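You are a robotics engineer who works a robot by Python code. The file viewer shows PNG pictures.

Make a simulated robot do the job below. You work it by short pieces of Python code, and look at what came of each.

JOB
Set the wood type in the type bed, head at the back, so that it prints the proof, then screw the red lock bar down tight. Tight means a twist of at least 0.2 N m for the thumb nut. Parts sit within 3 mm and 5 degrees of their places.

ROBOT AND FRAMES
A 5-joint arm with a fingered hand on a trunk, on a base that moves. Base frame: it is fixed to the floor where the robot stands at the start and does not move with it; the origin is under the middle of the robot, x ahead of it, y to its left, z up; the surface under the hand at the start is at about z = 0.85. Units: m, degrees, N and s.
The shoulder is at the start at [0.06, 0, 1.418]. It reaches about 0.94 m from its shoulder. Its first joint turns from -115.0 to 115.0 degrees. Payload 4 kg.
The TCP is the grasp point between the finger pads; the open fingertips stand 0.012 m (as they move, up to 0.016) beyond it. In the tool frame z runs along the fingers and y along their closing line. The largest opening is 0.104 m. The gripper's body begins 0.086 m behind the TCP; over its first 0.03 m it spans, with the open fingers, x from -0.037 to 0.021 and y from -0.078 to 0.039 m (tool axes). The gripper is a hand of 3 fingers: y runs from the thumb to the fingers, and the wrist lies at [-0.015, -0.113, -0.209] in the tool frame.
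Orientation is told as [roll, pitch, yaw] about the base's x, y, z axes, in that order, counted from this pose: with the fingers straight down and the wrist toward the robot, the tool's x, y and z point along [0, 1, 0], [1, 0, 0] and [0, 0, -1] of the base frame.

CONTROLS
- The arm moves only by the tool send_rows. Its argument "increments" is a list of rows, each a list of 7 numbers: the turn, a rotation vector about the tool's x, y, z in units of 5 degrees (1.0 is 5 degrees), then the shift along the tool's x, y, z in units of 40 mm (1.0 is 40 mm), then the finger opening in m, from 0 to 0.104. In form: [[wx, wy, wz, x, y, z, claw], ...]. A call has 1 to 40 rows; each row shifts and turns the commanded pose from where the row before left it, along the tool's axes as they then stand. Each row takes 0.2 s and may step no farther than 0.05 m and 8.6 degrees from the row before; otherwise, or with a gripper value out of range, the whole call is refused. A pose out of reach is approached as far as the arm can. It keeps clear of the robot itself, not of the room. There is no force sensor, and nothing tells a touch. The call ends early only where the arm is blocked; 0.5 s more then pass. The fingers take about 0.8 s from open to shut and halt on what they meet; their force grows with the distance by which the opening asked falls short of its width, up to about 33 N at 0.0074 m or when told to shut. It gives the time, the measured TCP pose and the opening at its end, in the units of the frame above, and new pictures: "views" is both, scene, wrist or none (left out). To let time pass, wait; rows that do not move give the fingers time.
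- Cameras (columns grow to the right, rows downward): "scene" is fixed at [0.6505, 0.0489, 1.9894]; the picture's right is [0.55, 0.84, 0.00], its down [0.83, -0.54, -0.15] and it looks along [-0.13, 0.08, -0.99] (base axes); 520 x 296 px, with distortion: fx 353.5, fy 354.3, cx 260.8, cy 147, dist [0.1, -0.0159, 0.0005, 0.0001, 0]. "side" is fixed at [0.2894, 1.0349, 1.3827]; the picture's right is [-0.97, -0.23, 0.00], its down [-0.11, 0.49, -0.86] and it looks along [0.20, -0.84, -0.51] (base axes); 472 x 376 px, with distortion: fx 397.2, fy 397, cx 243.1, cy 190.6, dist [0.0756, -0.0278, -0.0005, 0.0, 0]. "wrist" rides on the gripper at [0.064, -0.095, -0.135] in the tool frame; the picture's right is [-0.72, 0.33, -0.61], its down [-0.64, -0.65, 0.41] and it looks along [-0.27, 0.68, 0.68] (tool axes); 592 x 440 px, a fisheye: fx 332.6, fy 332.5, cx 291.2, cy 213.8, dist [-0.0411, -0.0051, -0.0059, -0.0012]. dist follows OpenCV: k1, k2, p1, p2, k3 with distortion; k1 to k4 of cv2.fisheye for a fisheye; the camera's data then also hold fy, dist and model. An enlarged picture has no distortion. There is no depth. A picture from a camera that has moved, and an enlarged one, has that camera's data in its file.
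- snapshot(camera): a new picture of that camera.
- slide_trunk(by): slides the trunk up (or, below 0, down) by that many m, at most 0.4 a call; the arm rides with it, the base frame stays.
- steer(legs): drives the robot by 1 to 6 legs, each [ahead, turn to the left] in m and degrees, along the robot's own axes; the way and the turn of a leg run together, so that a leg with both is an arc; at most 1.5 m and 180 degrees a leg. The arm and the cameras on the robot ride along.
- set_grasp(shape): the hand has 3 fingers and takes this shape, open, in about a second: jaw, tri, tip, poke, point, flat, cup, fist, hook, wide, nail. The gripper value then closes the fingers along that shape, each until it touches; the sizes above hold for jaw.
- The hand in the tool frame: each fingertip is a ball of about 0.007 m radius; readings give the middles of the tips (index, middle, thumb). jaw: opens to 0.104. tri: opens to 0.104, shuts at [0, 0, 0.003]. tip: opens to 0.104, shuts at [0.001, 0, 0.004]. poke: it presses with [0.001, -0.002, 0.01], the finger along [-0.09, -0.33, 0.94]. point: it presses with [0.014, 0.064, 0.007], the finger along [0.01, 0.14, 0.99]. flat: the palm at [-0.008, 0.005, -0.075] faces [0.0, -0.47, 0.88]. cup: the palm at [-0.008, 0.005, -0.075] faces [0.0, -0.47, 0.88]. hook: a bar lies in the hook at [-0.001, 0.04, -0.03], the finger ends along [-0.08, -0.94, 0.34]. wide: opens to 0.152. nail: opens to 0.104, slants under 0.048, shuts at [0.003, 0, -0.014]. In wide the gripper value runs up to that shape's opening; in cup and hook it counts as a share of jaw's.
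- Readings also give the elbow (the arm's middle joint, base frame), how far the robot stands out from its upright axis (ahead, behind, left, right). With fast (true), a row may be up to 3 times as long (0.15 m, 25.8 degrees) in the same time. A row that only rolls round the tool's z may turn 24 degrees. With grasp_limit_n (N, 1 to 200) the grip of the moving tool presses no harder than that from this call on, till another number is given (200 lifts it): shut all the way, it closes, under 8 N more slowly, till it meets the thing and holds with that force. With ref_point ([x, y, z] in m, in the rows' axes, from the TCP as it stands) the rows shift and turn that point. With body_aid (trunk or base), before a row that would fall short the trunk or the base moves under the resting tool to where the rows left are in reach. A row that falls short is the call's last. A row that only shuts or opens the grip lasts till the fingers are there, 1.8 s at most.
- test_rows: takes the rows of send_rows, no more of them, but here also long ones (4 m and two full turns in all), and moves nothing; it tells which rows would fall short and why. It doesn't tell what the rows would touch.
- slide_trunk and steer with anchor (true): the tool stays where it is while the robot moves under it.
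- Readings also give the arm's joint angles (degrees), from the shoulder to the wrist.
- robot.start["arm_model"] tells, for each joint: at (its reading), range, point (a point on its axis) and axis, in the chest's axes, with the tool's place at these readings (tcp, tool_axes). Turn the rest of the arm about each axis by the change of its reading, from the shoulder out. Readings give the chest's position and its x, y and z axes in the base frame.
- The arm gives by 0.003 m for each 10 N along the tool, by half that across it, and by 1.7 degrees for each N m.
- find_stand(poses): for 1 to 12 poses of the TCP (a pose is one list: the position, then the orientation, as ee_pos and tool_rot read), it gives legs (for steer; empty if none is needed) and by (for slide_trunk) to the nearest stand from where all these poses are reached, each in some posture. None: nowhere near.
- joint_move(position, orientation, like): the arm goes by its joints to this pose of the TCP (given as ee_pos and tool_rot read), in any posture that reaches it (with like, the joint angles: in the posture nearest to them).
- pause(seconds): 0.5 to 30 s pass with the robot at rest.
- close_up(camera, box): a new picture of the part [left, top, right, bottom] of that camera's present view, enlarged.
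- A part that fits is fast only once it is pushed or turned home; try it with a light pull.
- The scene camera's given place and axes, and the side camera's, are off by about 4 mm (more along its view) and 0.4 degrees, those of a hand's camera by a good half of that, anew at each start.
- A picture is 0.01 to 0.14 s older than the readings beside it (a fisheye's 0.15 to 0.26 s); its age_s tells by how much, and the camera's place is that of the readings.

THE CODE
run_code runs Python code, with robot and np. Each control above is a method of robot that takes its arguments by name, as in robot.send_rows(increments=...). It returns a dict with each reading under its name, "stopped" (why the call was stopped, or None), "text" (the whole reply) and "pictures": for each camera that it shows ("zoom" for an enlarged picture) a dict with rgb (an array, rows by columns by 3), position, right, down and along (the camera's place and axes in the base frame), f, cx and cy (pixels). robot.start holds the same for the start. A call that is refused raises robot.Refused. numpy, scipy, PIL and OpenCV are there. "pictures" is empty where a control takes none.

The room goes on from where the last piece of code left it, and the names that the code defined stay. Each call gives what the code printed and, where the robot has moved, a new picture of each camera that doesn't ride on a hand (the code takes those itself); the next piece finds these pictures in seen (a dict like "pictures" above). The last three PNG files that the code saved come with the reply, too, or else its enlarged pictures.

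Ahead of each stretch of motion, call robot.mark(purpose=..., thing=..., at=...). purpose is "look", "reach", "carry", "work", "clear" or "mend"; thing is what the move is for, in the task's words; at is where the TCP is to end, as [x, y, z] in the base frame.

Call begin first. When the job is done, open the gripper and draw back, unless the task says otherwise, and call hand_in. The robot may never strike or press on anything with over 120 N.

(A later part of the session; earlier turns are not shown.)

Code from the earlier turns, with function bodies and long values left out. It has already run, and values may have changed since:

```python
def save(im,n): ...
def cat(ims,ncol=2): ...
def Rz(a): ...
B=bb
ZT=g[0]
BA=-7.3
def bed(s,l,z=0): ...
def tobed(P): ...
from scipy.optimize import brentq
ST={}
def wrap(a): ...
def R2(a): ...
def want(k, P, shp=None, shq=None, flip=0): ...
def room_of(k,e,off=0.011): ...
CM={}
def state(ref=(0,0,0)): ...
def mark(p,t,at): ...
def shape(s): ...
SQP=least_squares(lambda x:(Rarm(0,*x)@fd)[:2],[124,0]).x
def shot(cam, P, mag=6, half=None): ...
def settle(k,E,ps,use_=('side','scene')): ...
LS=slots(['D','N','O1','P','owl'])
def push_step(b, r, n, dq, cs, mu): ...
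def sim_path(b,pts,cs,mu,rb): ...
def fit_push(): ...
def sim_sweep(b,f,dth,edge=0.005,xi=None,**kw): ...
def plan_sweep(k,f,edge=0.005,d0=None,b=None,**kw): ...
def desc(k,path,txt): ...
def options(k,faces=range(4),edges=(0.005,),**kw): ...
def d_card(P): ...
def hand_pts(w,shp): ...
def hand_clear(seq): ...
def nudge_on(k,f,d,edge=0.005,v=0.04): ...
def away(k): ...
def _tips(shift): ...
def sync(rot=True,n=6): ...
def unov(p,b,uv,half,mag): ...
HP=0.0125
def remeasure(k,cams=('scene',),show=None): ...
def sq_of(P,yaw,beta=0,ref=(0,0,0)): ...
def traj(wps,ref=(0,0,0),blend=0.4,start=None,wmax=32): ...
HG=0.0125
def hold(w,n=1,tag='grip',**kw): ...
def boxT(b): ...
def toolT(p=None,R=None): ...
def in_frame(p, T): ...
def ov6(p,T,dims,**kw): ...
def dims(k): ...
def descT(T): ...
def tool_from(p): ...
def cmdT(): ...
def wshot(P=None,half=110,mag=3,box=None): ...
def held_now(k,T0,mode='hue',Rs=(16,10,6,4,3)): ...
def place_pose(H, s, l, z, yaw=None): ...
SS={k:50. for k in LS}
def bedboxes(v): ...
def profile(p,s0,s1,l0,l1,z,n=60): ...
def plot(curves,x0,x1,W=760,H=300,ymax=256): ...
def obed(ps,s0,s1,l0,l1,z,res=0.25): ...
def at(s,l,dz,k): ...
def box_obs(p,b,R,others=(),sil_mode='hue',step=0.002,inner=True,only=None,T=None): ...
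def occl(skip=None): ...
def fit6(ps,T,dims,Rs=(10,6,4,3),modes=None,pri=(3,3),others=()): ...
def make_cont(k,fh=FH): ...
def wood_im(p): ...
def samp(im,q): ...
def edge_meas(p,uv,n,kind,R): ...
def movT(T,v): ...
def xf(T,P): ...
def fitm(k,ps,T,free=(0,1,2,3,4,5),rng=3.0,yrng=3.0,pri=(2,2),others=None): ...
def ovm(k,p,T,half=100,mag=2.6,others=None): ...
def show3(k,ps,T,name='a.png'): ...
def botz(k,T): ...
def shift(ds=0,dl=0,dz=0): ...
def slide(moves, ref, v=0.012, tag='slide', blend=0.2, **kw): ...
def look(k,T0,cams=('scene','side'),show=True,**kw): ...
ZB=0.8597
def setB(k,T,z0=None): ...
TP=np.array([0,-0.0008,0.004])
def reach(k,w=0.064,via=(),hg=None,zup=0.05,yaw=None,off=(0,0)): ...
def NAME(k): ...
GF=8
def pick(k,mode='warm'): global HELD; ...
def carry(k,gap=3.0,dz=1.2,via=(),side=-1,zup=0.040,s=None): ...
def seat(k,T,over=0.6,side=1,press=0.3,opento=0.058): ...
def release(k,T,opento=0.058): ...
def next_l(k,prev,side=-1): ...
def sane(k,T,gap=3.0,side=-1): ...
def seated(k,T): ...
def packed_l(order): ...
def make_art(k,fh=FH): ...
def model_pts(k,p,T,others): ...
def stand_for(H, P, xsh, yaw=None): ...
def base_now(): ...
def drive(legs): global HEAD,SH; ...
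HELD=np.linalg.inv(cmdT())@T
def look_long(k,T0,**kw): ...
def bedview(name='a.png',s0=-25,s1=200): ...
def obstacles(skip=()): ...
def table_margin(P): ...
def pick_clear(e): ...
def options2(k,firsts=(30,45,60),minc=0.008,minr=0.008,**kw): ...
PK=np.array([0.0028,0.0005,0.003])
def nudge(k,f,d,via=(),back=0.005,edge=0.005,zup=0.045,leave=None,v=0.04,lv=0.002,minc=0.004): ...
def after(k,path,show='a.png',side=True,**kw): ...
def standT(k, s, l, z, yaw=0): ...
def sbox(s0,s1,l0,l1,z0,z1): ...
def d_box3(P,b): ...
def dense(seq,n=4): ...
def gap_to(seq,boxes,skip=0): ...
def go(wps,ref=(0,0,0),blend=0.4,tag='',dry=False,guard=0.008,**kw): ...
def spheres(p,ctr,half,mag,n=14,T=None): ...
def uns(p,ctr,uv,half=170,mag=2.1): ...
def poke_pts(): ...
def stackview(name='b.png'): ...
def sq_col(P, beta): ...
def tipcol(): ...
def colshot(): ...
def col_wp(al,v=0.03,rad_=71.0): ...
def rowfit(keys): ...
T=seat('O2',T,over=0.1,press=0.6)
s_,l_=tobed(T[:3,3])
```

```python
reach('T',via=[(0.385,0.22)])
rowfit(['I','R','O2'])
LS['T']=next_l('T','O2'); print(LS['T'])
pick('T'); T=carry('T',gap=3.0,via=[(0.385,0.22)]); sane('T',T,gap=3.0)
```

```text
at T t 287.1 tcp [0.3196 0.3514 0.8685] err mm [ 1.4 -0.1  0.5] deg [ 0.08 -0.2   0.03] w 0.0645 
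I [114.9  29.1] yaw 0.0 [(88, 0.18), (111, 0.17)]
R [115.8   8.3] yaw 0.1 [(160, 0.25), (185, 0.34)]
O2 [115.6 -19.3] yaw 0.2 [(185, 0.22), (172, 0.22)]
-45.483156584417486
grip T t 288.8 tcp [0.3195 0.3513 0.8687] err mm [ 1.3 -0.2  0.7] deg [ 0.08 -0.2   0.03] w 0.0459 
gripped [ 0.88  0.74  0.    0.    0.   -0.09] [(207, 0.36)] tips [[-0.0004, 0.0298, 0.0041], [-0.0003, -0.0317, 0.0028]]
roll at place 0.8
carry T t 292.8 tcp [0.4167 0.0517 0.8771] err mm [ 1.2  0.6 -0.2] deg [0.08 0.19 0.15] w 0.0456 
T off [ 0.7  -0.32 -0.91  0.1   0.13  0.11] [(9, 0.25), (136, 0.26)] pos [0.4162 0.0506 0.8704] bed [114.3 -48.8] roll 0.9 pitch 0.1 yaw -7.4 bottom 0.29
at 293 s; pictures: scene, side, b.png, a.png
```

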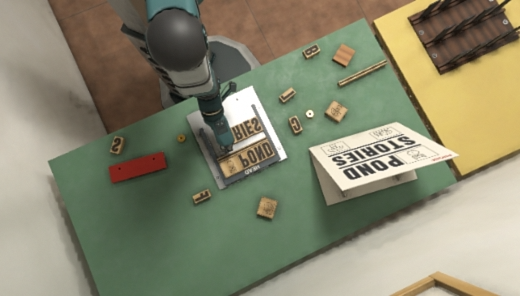

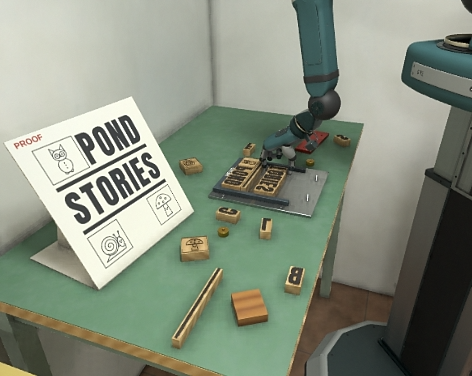

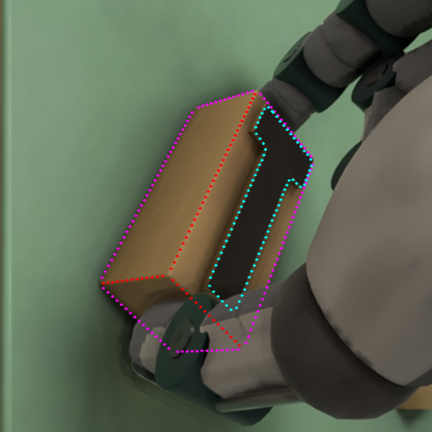

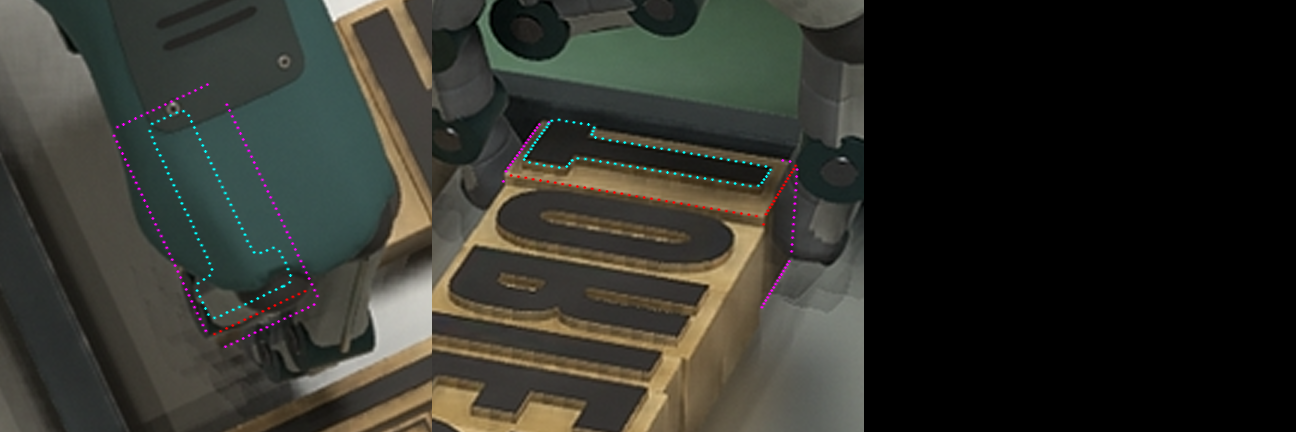

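```python
T=seat('T',T,over=1.2,press=0.5); 
s_,l_=tobed(T[:3,3]); assert abs(l_-LS['T'])<1.6 and abs(botz('T',T))<0.9
release('T',T)
remeasure('S2',cams=('scene',),show='b.png'); print('to turn',wrap(want('S2',B['S2'][:2])-B['S2'][2]), room_of('S2',B['S2']))
```

```text
seat T t 294.1 tcp [0.4163 0.0549 0.8766] err mm [ 0.9 -0.8  0.1] deg [-0.1  -0.09  0.25] w 0.0456 
T off [-0.25  0.33  0.09  1.98 -0.32  0.84] [(10, 0.44), (139, 0.21)] pos [0.4158 0.0544 0.8702] bed [115.3 -45.2] roll 2.0 pitch -0.3 yaw -6.7 bottom 0.09
open t 295.2 tcp [0.416  0.0549 0.8755] err mm [ 0.6 -0.8 -1. ] deg [-0.16  0.22  0.35] w 0.0601 
S2 [  0.2442  -0.2349 -46.634 ] moved [ 0.  -0.1  0. ] res 0.05 101
to turn -0.9709959772271759 (np.float64(0.019490120277621526), 'bar')
at 295 s; pictures: scene, side, a.png, b.png
```

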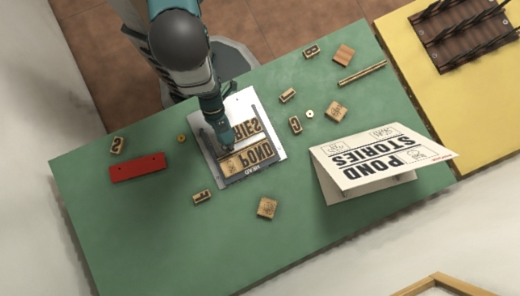

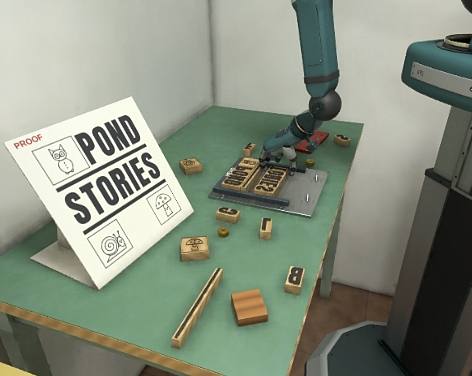

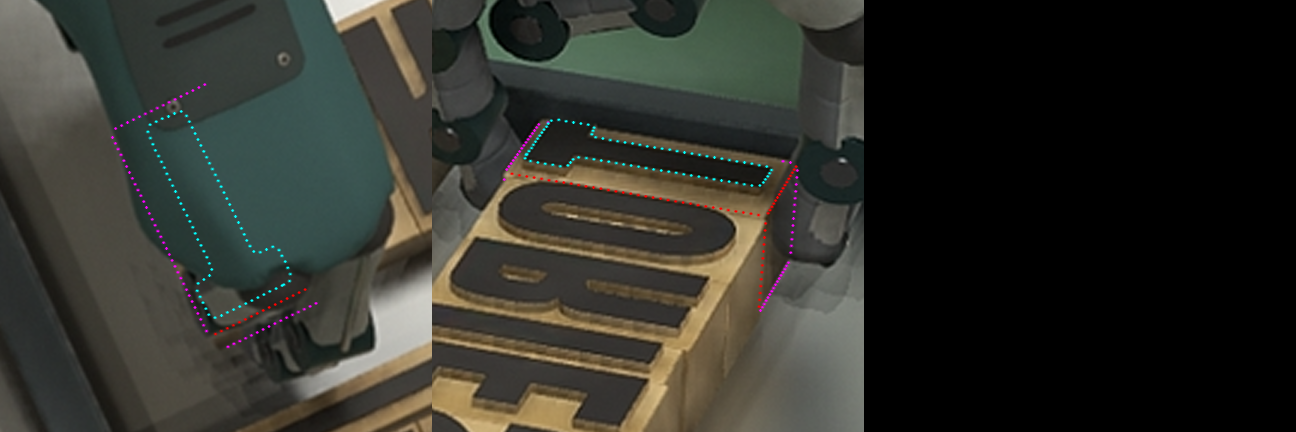

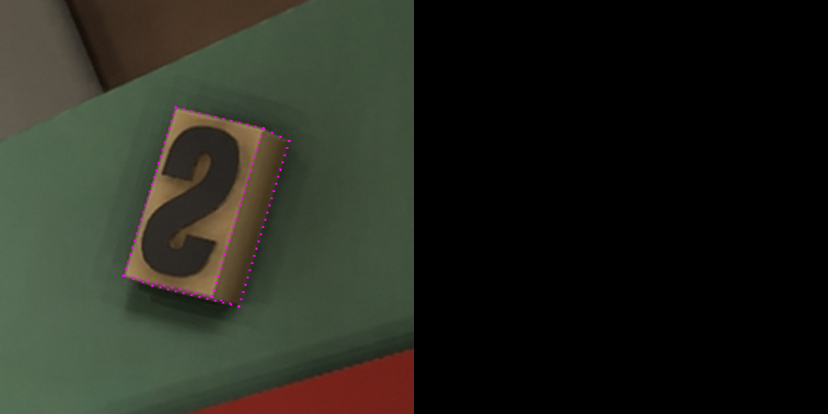

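```python
reach('S2')
rowfit(['I','R','O2','T'])
LS['S2']=next_l('S2','T'); print(LS['S2'],'play',LS['S2']-B['S2'][4]*500+87.05)
pick('S2'); T=carry('S2',gap=2.8,dz=14.8)
```

```text
at S2 t 298.7 tcp [ 0.2478 -0.2345  0.866 ] err mm [ 2.3  0.3 -2. ] deg [0.02 0.13 0.23] w 0.0654 
I [115.2  29. ] yaw 0.1 [(88, 0.28), (122, 0.22)]
R [116.1   8.2] yaw 0.1 [(161, 0.3), (198, 0.28)]
O2 [116.3 -19.3] yaw 0.1 [(151, 0.23), (191, 0.17)]
T [116.  -45.7] yaw 0.0 [(150, 0.2), (167, 0.29)]
-71.87261314721513 play 1.597267748227921
grip S2 t 300.0 tcp [ 0.2479 -0.2345  0.8663] err mm [ 2.4  0.3 -1.7] deg [0.02 0.13 0.23] w 0.0476 
gripped [ 2.25 -1.58  0.    0.    0.    0.52] [(199, 0.45)] tips [[-0.0006, 0.03, 0.0038], [0.0005, -0.0333, 0.0026]]
roll at place 0.9
carry S2 t 303.5 tcp [0.4126 0.0285 0.8902] err mm [ 1.5  0.7 -0.7] deg [0.18 0.07 0.06] w 0.046 
S2 off [-0.76  1.43  1.65  1.12 -0.08 -0.76] [(32, 0.26), (165, 0.16)] pos [0.4116 0.0266 0.8866] bed [115.8 -73.3] roll 2.1 pitch -0.1 yaw -8.3 bottom 16.47
at 304 s; pictures: scene, side, b.png, a.png
```

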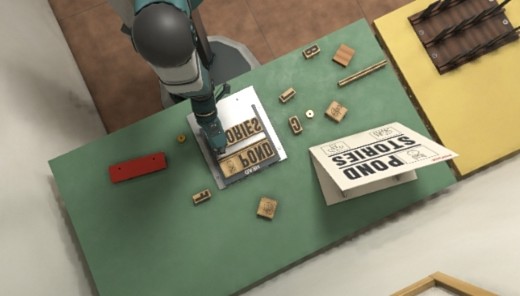

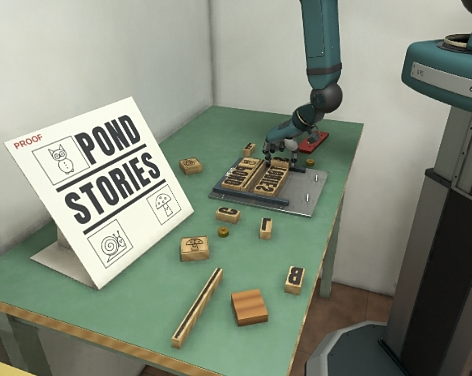

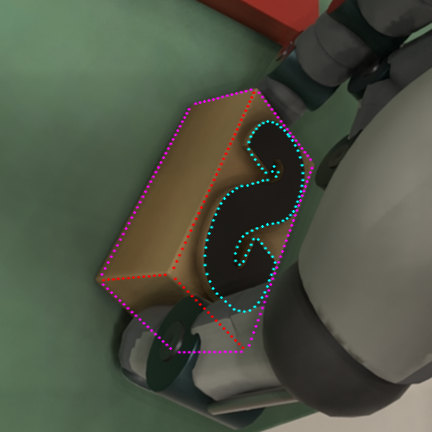

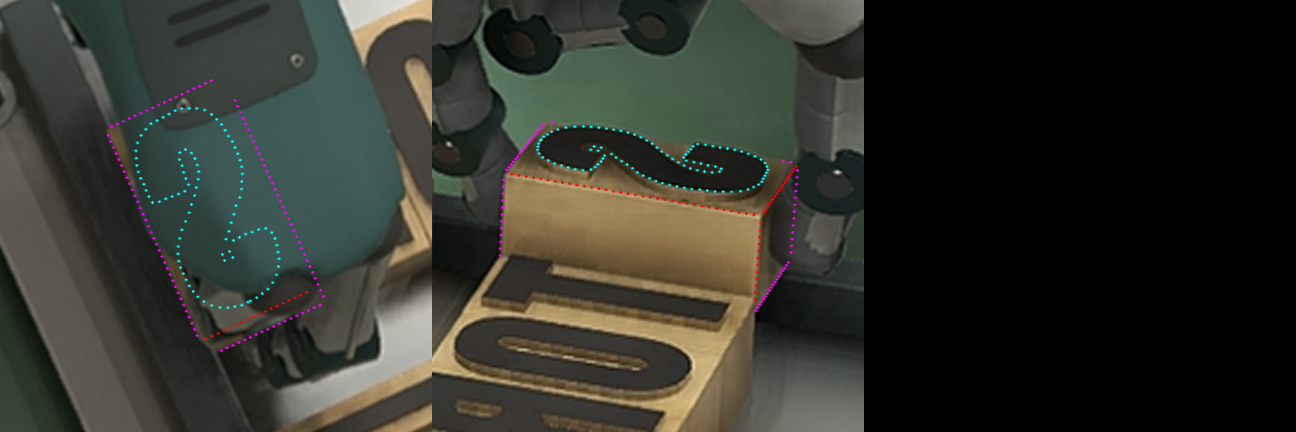

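```python
ref=HELD[:3,3]
slide([(0,1.9,-2.5),(0.0,0,-7.5),(0,0,-6.5)],ref,tag='seat S2',v=0.015)
T2=T.copy(); T2[:3,3]=bed(115.8,-71.9,ZB+dims('S2')[2]/2); T2[:3,:3]=Rz(BA)
T=look('S2',T2,rng=2,yrng=0,pri=(1.5,1))
```

```text
seat S2 t 305.4 tcp [0.4131 0.0301 0.8735] err mm [ 1.8  0.5 -0.9] deg [0.19 0.07 0.06] w 0.046 
S2 off [-0.48  0.06 -0.08  0.93 -0.02 -0.18] [(36, 0.32), (124, 0.23)] pos [0.4112 0.0281 0.87  ] bed [116.3 -71.8] roll 0.9 pitch -0.0 yaw -7.7 bottom -0.08
at 305 s; pictures: scene, side, a.png
```

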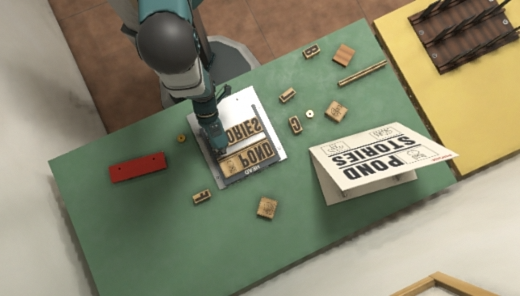

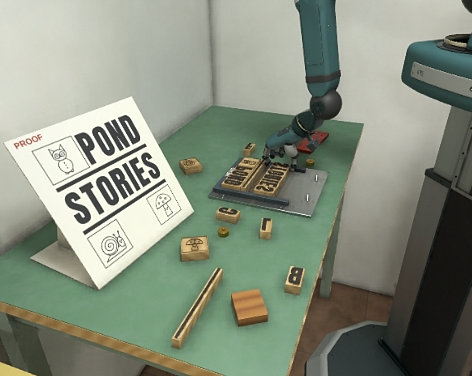

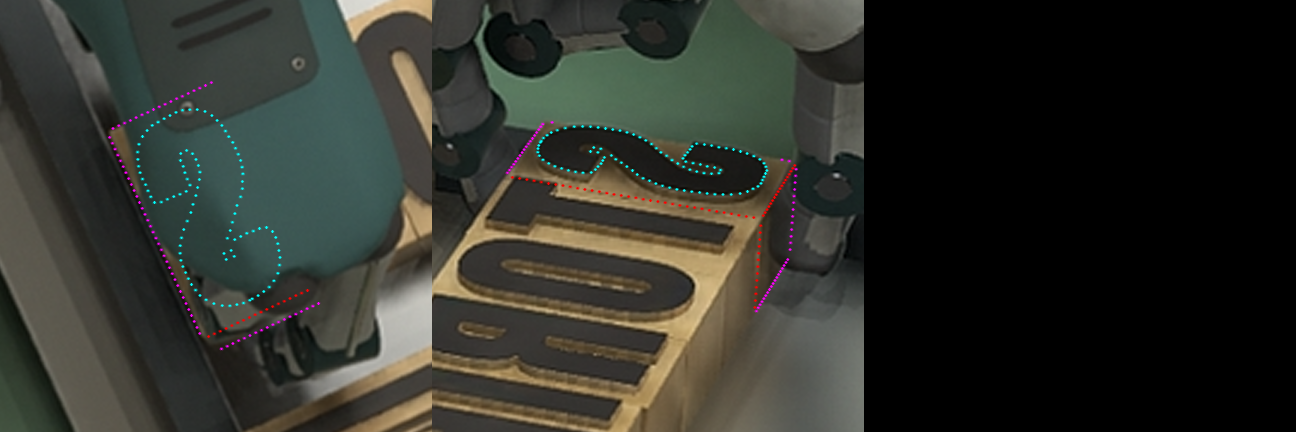

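```python
release('S2',T)
SS['rule2']=172.5; LS['rule2']=0.0
T0=boxT(B['rule2'])
ps=remeasure('rule2',cams=('scene','side'),show='a.png')
options('rule2',faces=(0,2),edges=(0.008,0.02,0.04))
print(B['rule2'])
```

```text
open t 306.7 tcp [0.4131 0.0302 0.8734] err mm [ 1.8  0.6 -1. ] deg [0.19 0.07 0.06] w 0.0579 
rule2 [ 0.4763  0.5647 -7.5229] moved [ 0.   0.1 -0. ] res 0.21 358
rule2 face 0 edge 8 turn 63 end [0.382 0.544] clear -24 blank room -29 blank finger [0.499 0.641] [0.324 0.599]
rule2 face 0 edge 20 turn 64 end [0.364 0.538] clear -24 blank room -17 blank finger [0.498 0.629] [0.315 0.586]
rule2 face 0 edge 40 turn 68 end [0.31 0.52] clear -70 edge room 7 B finger [0.495 0.609] [0.276 0.555]
rule2 face 2 edge 8 turn 54 end [0.559 0.576] clear 14 edge room 98 card finger [0.453 0.488] [0.607 0.513]
rule2 face 2 edge 20 turn 53 end [0.573 0.578] clear 14 edge room 85 card finger [0.455 0.5  ] [0.612 0.522]
rule2 face 2 edge 40 turn 52 end [0.61  0.581] clear -14 card room 52 card finger [0.457 0.52 ] [0.633 0.538]
[ 0.47631398  0.56471413 -7.52287001  0.01289254  0.17363621  0.85158898
  0.87243406]
at 307 s; pictures: scene, side, a.png
```

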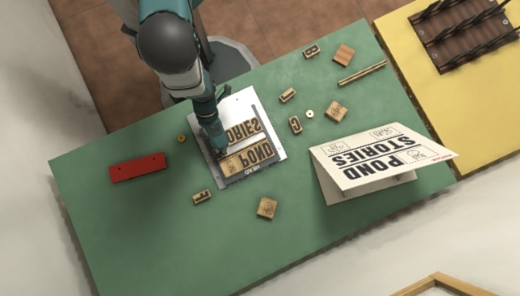

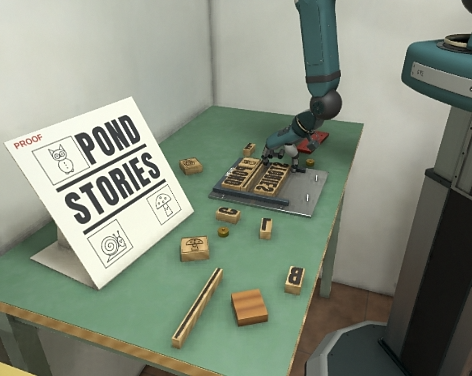

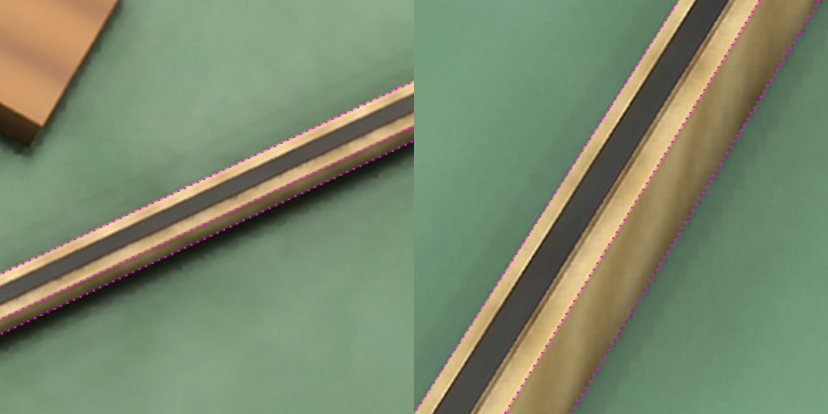

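```python
cur=state(TP)[:3]
mark('reach',NAME('rule2'),[0.453,0.488,ZT+HP])
go([(cur+[0,0,0.012],None,None,0.06),(np.r_[cur[:2],ZB+0.05],None,None,0.12),(np.array([0.44,0.30,ZT+0.085]),SQP,None,0.2)],ref=TP,tag='up')
rowfit(['S1','E','I','R','O2','T','S2'])
shape('poke'); CM['w']=0.104
path=nudge('rule2',2,30,edge=0.008,v=0.05)
g=path[-1][0]; T,ends=look_long('rule2',boxT(g),free=(0,1,5),rng=3,yrng=3,pri=(4,3),others=[])
```

```text
up t 309.4 tcp [0.4396 0.3001 0.9386] err mm [ 0.1  0.5 -2. ] deg [0.1  0.27 0.2 ] w 0.0584 
S1 [114.7  73.5] yaw 0.1 [(175, 0.25), (144, 0.32)]
E [116.2  48.5] yaw 0.2 [(134, 0.27), (116, 0.36)]
I [115.1  29.1] yaw -0.3 [(88, 0.21), (84, 0.35)]
R [116.3   8.3] yaw -0.2 [(139, 0.21), (78, 0.53)]
O2 [116.4 -19.2] yaw 0.1 [(129, 0.19), (60, 0.2)]
T [116.3 -45.5] yaw 0.1 [(104, 0.41), (61, 0.38)]
S2 [116.4 -71.9] yaw -0.1 [(164, 0.18), (66, 0.39)]
poke t 311.0 tcp [0.4396 0.2999 0.9388] err mm [ 0.1  0.3 -1.8] deg [0.1  0.27 0.2 ] w 0.0 
[[0.0011, 0.0071, 0.0051], [-0.0088, -0.004, -0.0411], [0.012, 0.0021, -0.0388]]
to rule2 t 313.4 tcp [0.4479 0.486  0.8658] err mm [-0.6  0.4 -0.7] deg [0.16 0.16 0.03] w 0.0 
rule2 nudge t 316.1 tcp [0.5417 0.4809 0.8667] err mm [-0.6  0.5  0.2] deg [ 0.04 -0.02  0.15] w 0.0 
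rule2 off [0.78 3.67 0.   0.   0.   0.66] [(381, 0.45), (448, 0.3)] pos [0.5235 0.5652 0.862 ] bed [ 75.5 475.4] roll 0.0 pitch 0.0 yaw 23.1 ends (s,l,z) [[119.8, 550.1, -8.1], [31.2, 400.7, -8.1]]
at 316 s; pictures: scene, side, a.png
```

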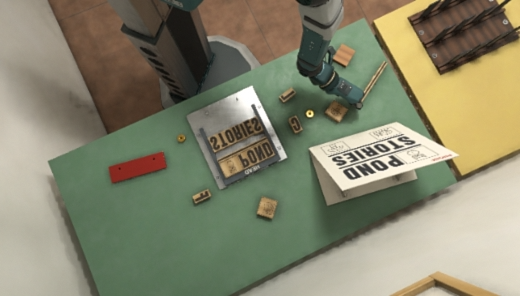

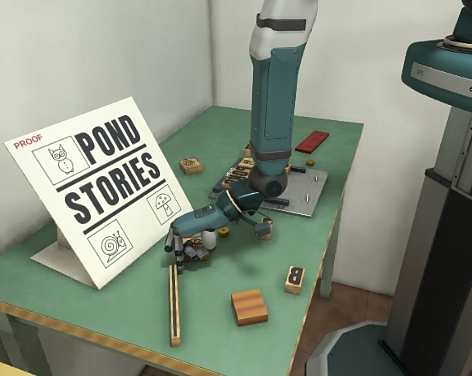

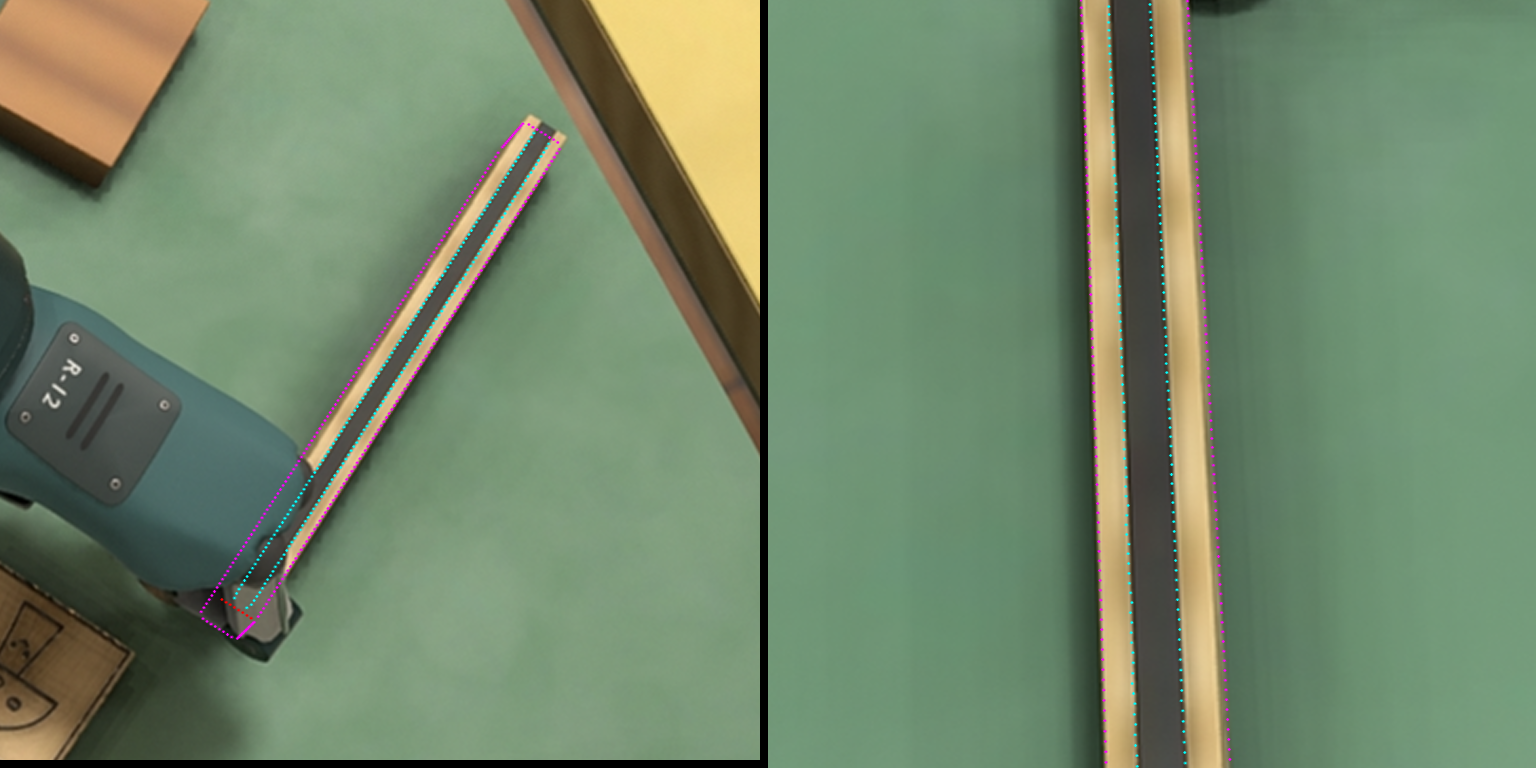

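```python
T0=T.copy(); T0[:3,3]+=T[:3,1]*0.0032
T,ends=look_long('rule2',T0,free=(0,1,5),rng=0,yrng=0,pri=(4,3),others=[])
setB('rule2',T,ZT); b=B['rule2']; print(b)
tipw=ST['p']+ST['R']@ST['tips'][0]; print(((tipw[:2]-b[:2])@R2(b[2])*1000).round(1),((state(PK)[:2]-b[:2])@R2(b[2])*1000).round(1))
print('left end now',b[:2]+R2(b[2])@[0,b[4]/2],'before',np.array([0.47631,0.56471])+R2(-7.52)@[0,b[4]/2])
print(wrap(want('rule2',b[:2])-b[2]))
sd=shot('side',tipw); w=wshot(tipw); save(cat([ovm('rule2',sd,T,150,2.0,[]),sd['rgb'],w['rgb']],3),'b.png')
```

```text
rule2 off [ 0.08 -0.18  0.    0.    0.   -0.06] [(394, 0.47), (470, 0.23)] pos [0.5224 0.568  0.862 ] bed [ 76.9 478. ] roll 0.0 pitch 0.0 yaw 23.1 ends (s,l,z) [[121.2, 552.7, -8.1], [32.7, 403.3, -8.1]]
[5.22371484e-01 5.68000437e-01 2.30772453e+01 1.28925359e-02
 1.73636212e-01 8.51588981e-01 8.72434057e-01]
[-15.7 -84.2] [-14.6 -85.4]
left end now [0.48834124 0.64787112] before [0.48767208 0.6507814 ]
24.529799485957057
at 316 s; pictures: a.png
```

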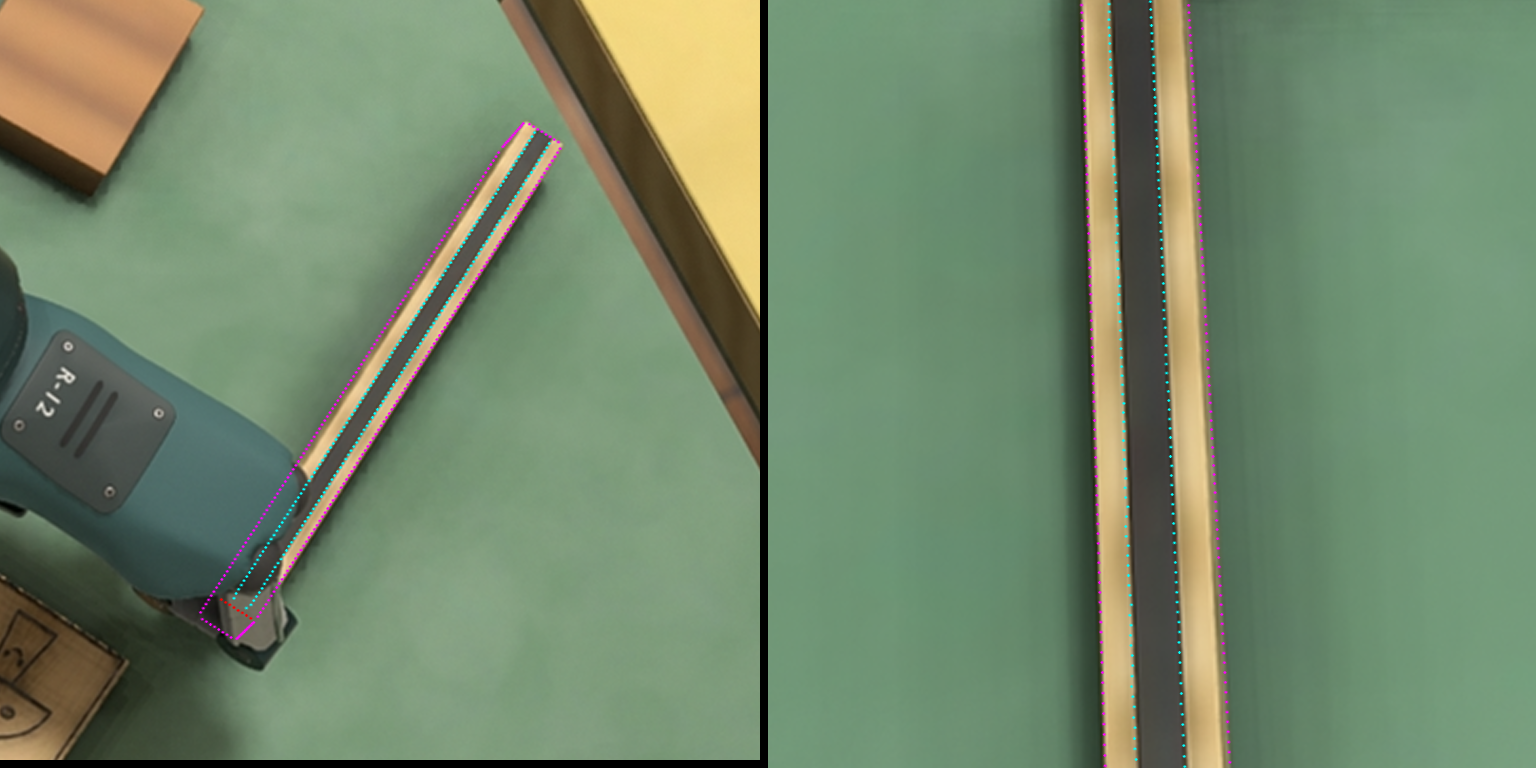

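```python
b=B['rule2'].copy(); piv=b[:2]+R2(b[2])@[0,b[4]/2]
def cen(th): return piv-R2(th)@[0,b[4]/2]
th=brentq(lambda th: wrap(want('rule2',cen(th))-th)-3.0,25,70); print(th,cen(th))
cur=state(PK)[:3]; loc=(cur[:2]-piv)@R2(b[2]); print(loc)
pts=[]; n=6
for i in range(1,n+1):
    a=b[2]+(th-b[2])*i/n; l_=np.array([loc[0],loc[1]+0.006*min(1,i/2)]); pts.append(np.r_[piv+R2(a)@l_,ZT+HP])
mark('work','turn rule square to the arm',pts[-1]); go([(q,None,None,0.05) for q in pts],ref=PK,blend=0.3,tag='rule2 nudge')
g=b.copy(); g[:2]=cen(th); g[2]=th
T,ends=look_long('rule2',boxT(g),free=(0,1,5),rng=3,yrng=3,pri=(4,3),others=[]); setB('rule2',T,ZT)
print(wrap(want('rule2',B['rule2'][:2])-B['rule2'][2]))
```

```text
44.452280494139785 [0.54914126 0.58589741]
[-0.0145584  -0.17217667]
rule2 nudge t 317.9 tcp [0.5942 0.5159 0.8659] err mm [-0.   0.2 -0.6] deg [0.   0.07 0.05] w 0.0 
rule2 off [ 0.58 -1.    0.    0.    0.    0.07] [(405, 0.3), (607, 0.17)] pos [0.5503 0.5856 0.862 ] bed [ 51.6 499.1] roll 0.0 pitch 0.0 yaw 44.5 ends (s,l,z) [[120.1, 552.5, -8.1], [-16.9, 445.7, -8.1]]
2.847948578116558
at 318 s; pictures: scene, side, a.png
```

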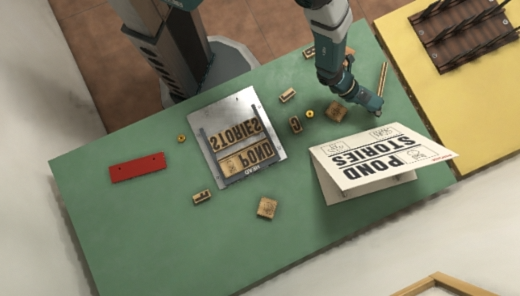

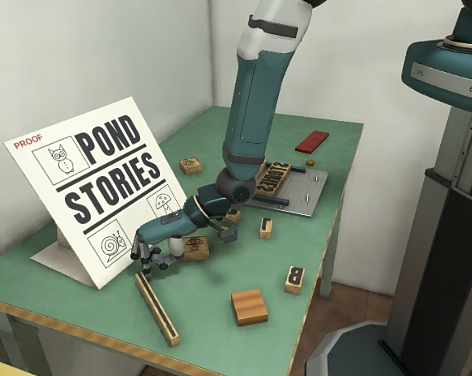

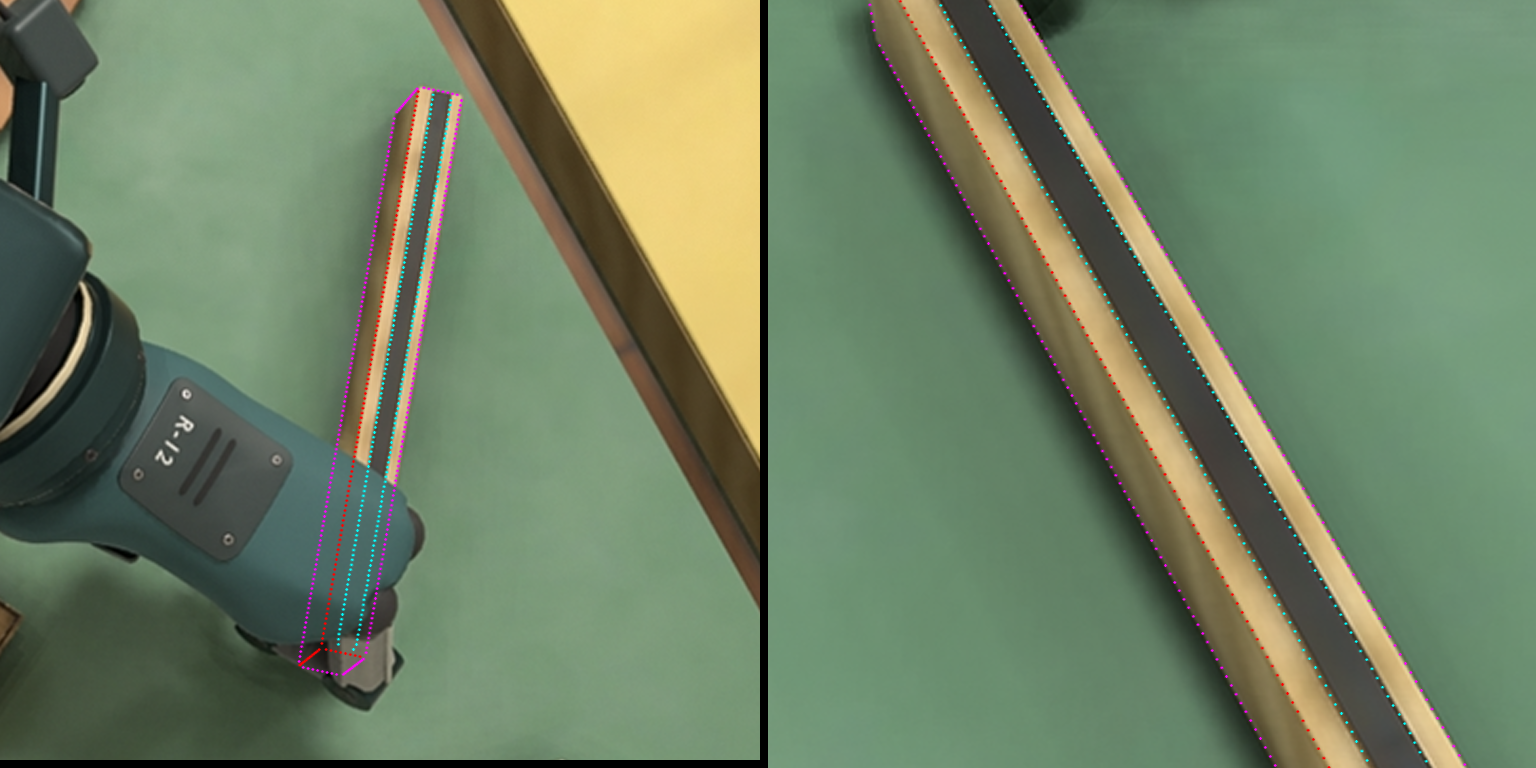

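```python
cur=state(PK)[:3]; lv=np.r_[away('rule2'),0]; b=B['rule2']
mark('reach',NAME('rule2'),np.r_[b[:2],ZT+HG])
go([(cur+lv*0.006+[0,0,0.001],None,None,0.04),(cur+lv*0.008+[0,0,0.04],None,None,0.1),(np.r_[b[:2]-0.01,ZT+0.075],None,None,0.15)],ref=PK,tag='up')
shape('tip'); CM['w']=0.104
T,ends=look_long('rule2',boxT(B['rule2']),free=(0,1,5),rng=1,yrng=0,pri=(4,3),others=[]); setB('rule2',T,ZT)
print(TP,HG)
Pg=np.r_[B['rule2'][:2],ZT+HG]; sq=sq_of(Pg,B['rule2'][2],0,TP)
go([(np.r_[Pg[:2],ZT+0.045],sq,0.024,0.04),(Pg+[0,0,0.012],None,None,0.05),(Pg,None,None,0.04)],ref=TP,tag='at rule2')
T,ends=look_long('rule2',boxT(B['rule2']),free=(0,1,5),rng=1,yrng=0,pri=(4,3),others=[])
for t in ST['tips'][[0,2]]:
    q=ST['p']+ST['R']@t; print(((q-T[:3,3])@T[:3,:3]*1000).round(1))
```

```text
up t 319.9 tcp [0.5387 0.5718 0.9301] err mm [-1.9 -0.4  1.1] deg [ 0.14 -0.19  0.22] w 0.0 
tip t 320.8 tcp [0.5385 0.5719 0.9299] err mm [-2.1 -0.3  0.9] deg [ 0.14 -0.19  0.22] w 0.0949 
[[-0.0001, 0.0557, 0.0026], [-0.0091, -0.0049, -0.0469], [-0.0004, -0.0562, 0.0028]]
rule2 off [-0.    0.03  0.    0.    0.    0.08] [(373, 0.25), (604, 0.19)] pos [0.5502 0.5856 0.862 ] bed [ 51.6 499.1] roll 0.0 pitch 0.0 yaw 44.6 ends (s,l,z) [[120.2, 552.4, -8.1], [-16.9, 445.8, -8.1]]
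[ 0.     -0.0008  0.004 ] 0.0125
at rule2 t 327.3 tcp [0.549  0.5872 0.8689] err mm [-1.5  0.7  0.8] deg [0.16 0.02 0.1 ] w 0.0253 
rule2 off [0.02 0.01 0.   0.   0.   0.03] [(356, 0.26), (373, 0.24)] pos [0.5502 0.5856 0.862 ] bed [ 51.6 499.1] roll 0.0 pitch 0.0 yaw 44.6 ends (s,l,z) [[120.2, 552.4, -8.1], [-16.9, 445.9, -8.1]]
[19.4  1.6  2.7]
[-19.4   1.4   3.4]
at 327 s; pictures: scene, side, a.png
```

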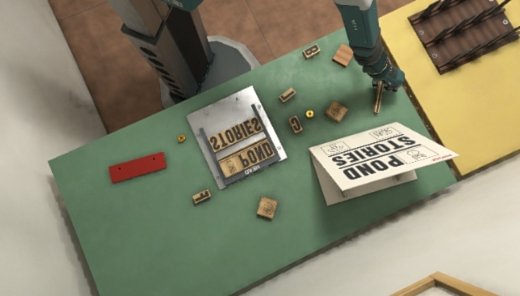

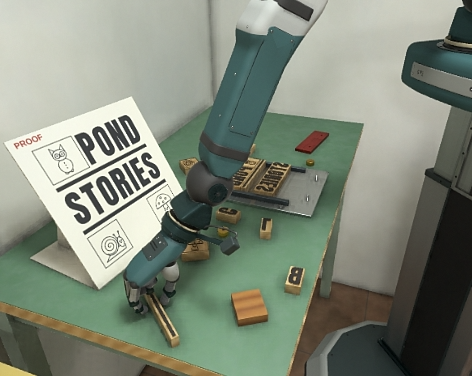

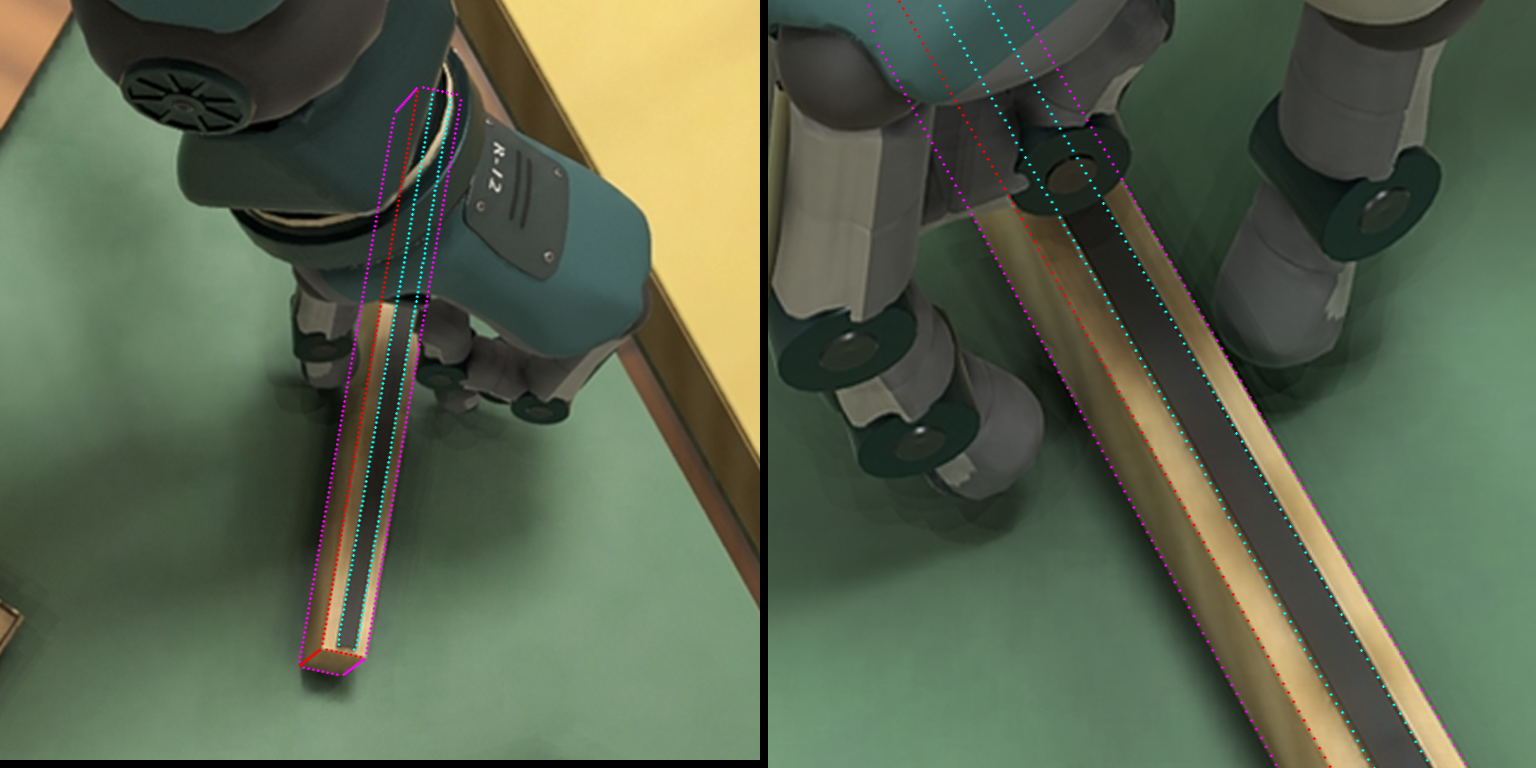

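```python
k='rule2'
mark('carry',NAME(k),bed(SS[k],0,ZB+HG)); hold(0.0,grasp_limit_n=GF,tag='grip '+k)
T,ends=look_long(k,T,free=(0,1,3,4,5),rng=1,yrng=0,pri=(2,1.5),others=[])
print(ST['w'],ST['tips'][[0,2]])
HELD=np.linalg.inv(cmdT())@T; ref=HELD[:3,3]; hh=dims(k)[2]/2
P,sq,roll=place_pose(HELD,SS[k],-2.0,ZB+hh+0.0112+0.0045+0.005); print('roll',roll,sq)
assert abs(roll)<4.5 and ST['w']>0.005
cur=state(ref)[:3]; zt=ZB+hh+0.048
go([(cur+[0,0,0.010],None,None,0.05),(np.r_[cur[:2]-[0.01,0.01],zt],None,None,0.1),(np.r_[P[:2],zt],sq,None,0.17),(P+[0,0,0.008],None,None,0.06),(P,None,None,0.03)],ref=ref,tag='carry rule2')
T,ends=look_long(k,cmdT()@HELD,rng=3,yrng=0,pri=(3,3))
```

```text
grip rule2 t 328.8 tcp [0.5489 0.5871 0.869 ] err mm [-1.6  0.6  0.9] deg [0.16 0.02 0.1 ] w 0.0103 
rule2 off [1.46 0.74 0.   0.06 0.46 1.25] [(329, 0.23), (370, 0.21)] pos [0.5508 0.5872 0.862 ] bed [ 51.3 500.8] roll 0.1 pitch 0.5 yaw 45.9 ends (s,l,z) [[121.1, 552.4, -8.0], [-18.3, 449.0, -8.2]]
0.0103 [[ 0.0025  0.0105  0.004 ]
 [ 0.0001 -0.0131  0.0033]]
roll -1.472568501944088 [141.82331493 -12.61693507]
carry rule2 t 333.8 tcp [0.3666 0.1046 0.896 ] err mm [ 2.7 -0.  -0.9] deg [-0.06 -0.1   0.3 ] w 0.0088 
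rule2 off [-0.35 -0.32 -1.24  0.17  1.43 -0.39] [(379, 0.13), (510, 0.11)] pos [0.3643 0.1044 0.8896] bed [172.9  -2.4] roll -1.3 pitch 1.4 yaw -8.0 ends (s,l,z) [[172.5, 84.2, 17.5], [173.7, -89.4, 21.5]]
at 334 s; pictures: scene, side, a.png
```

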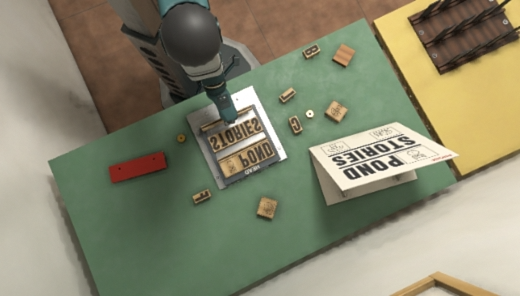

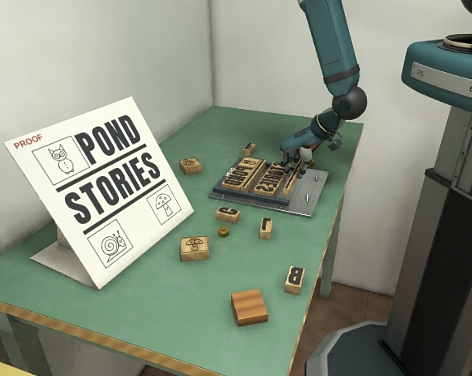

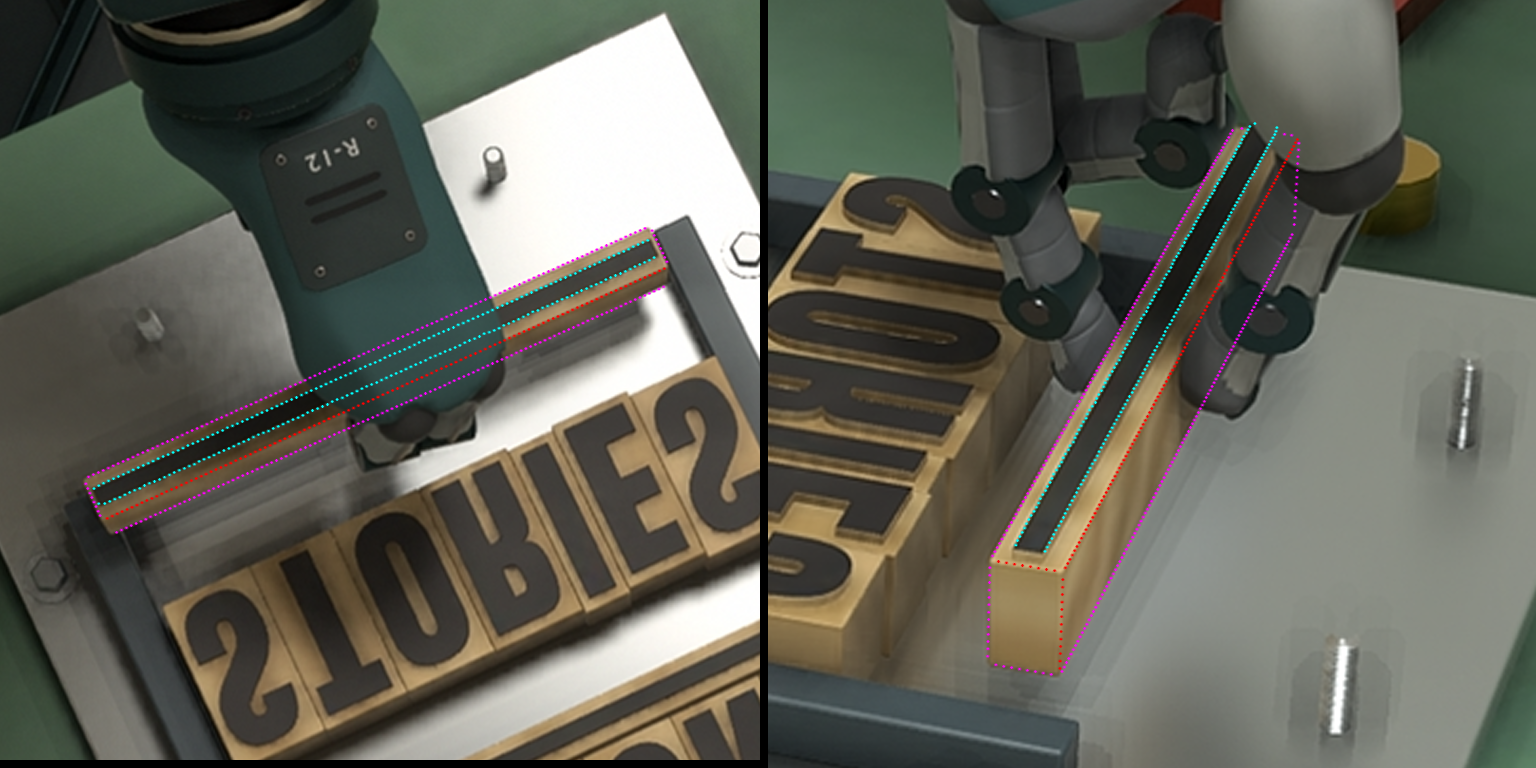

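```python
slide([(0,0,-10.3),(0,3.7,-0.3),(0,0,-4.5)],ref,tag='dip rule2',v=0.014)
T0=T.copy(); T0[:3,3]+=shift(0,2.7,-15.1)
T,ends=look_long(k,T0,rng=2,yrng=0,pri=(3,3))
```

```text
dip rule2 t 335.8 tcp [0.3666 0.1081 0.8809] err mm [ 2.2 -0.1 -0.9] deg [-0.04  0.2   0.2 ] w 0.0088 
rule2 off [-0.42 -0.18 -1.28  0.22  0.32  0.13] [(297, 0.12), (487, 0.14)] pos [0.3641 0.1069 0.8732] bed [1.733e+02 1.000e-01] roll -1.1 pitch 1.7 yaw -7.8 ends (s,l,z) [[173.2, 86.7, 1.5], [174.0, -86.9, 4.8]]
at 336 s; pictures: scene, side, a.png
```

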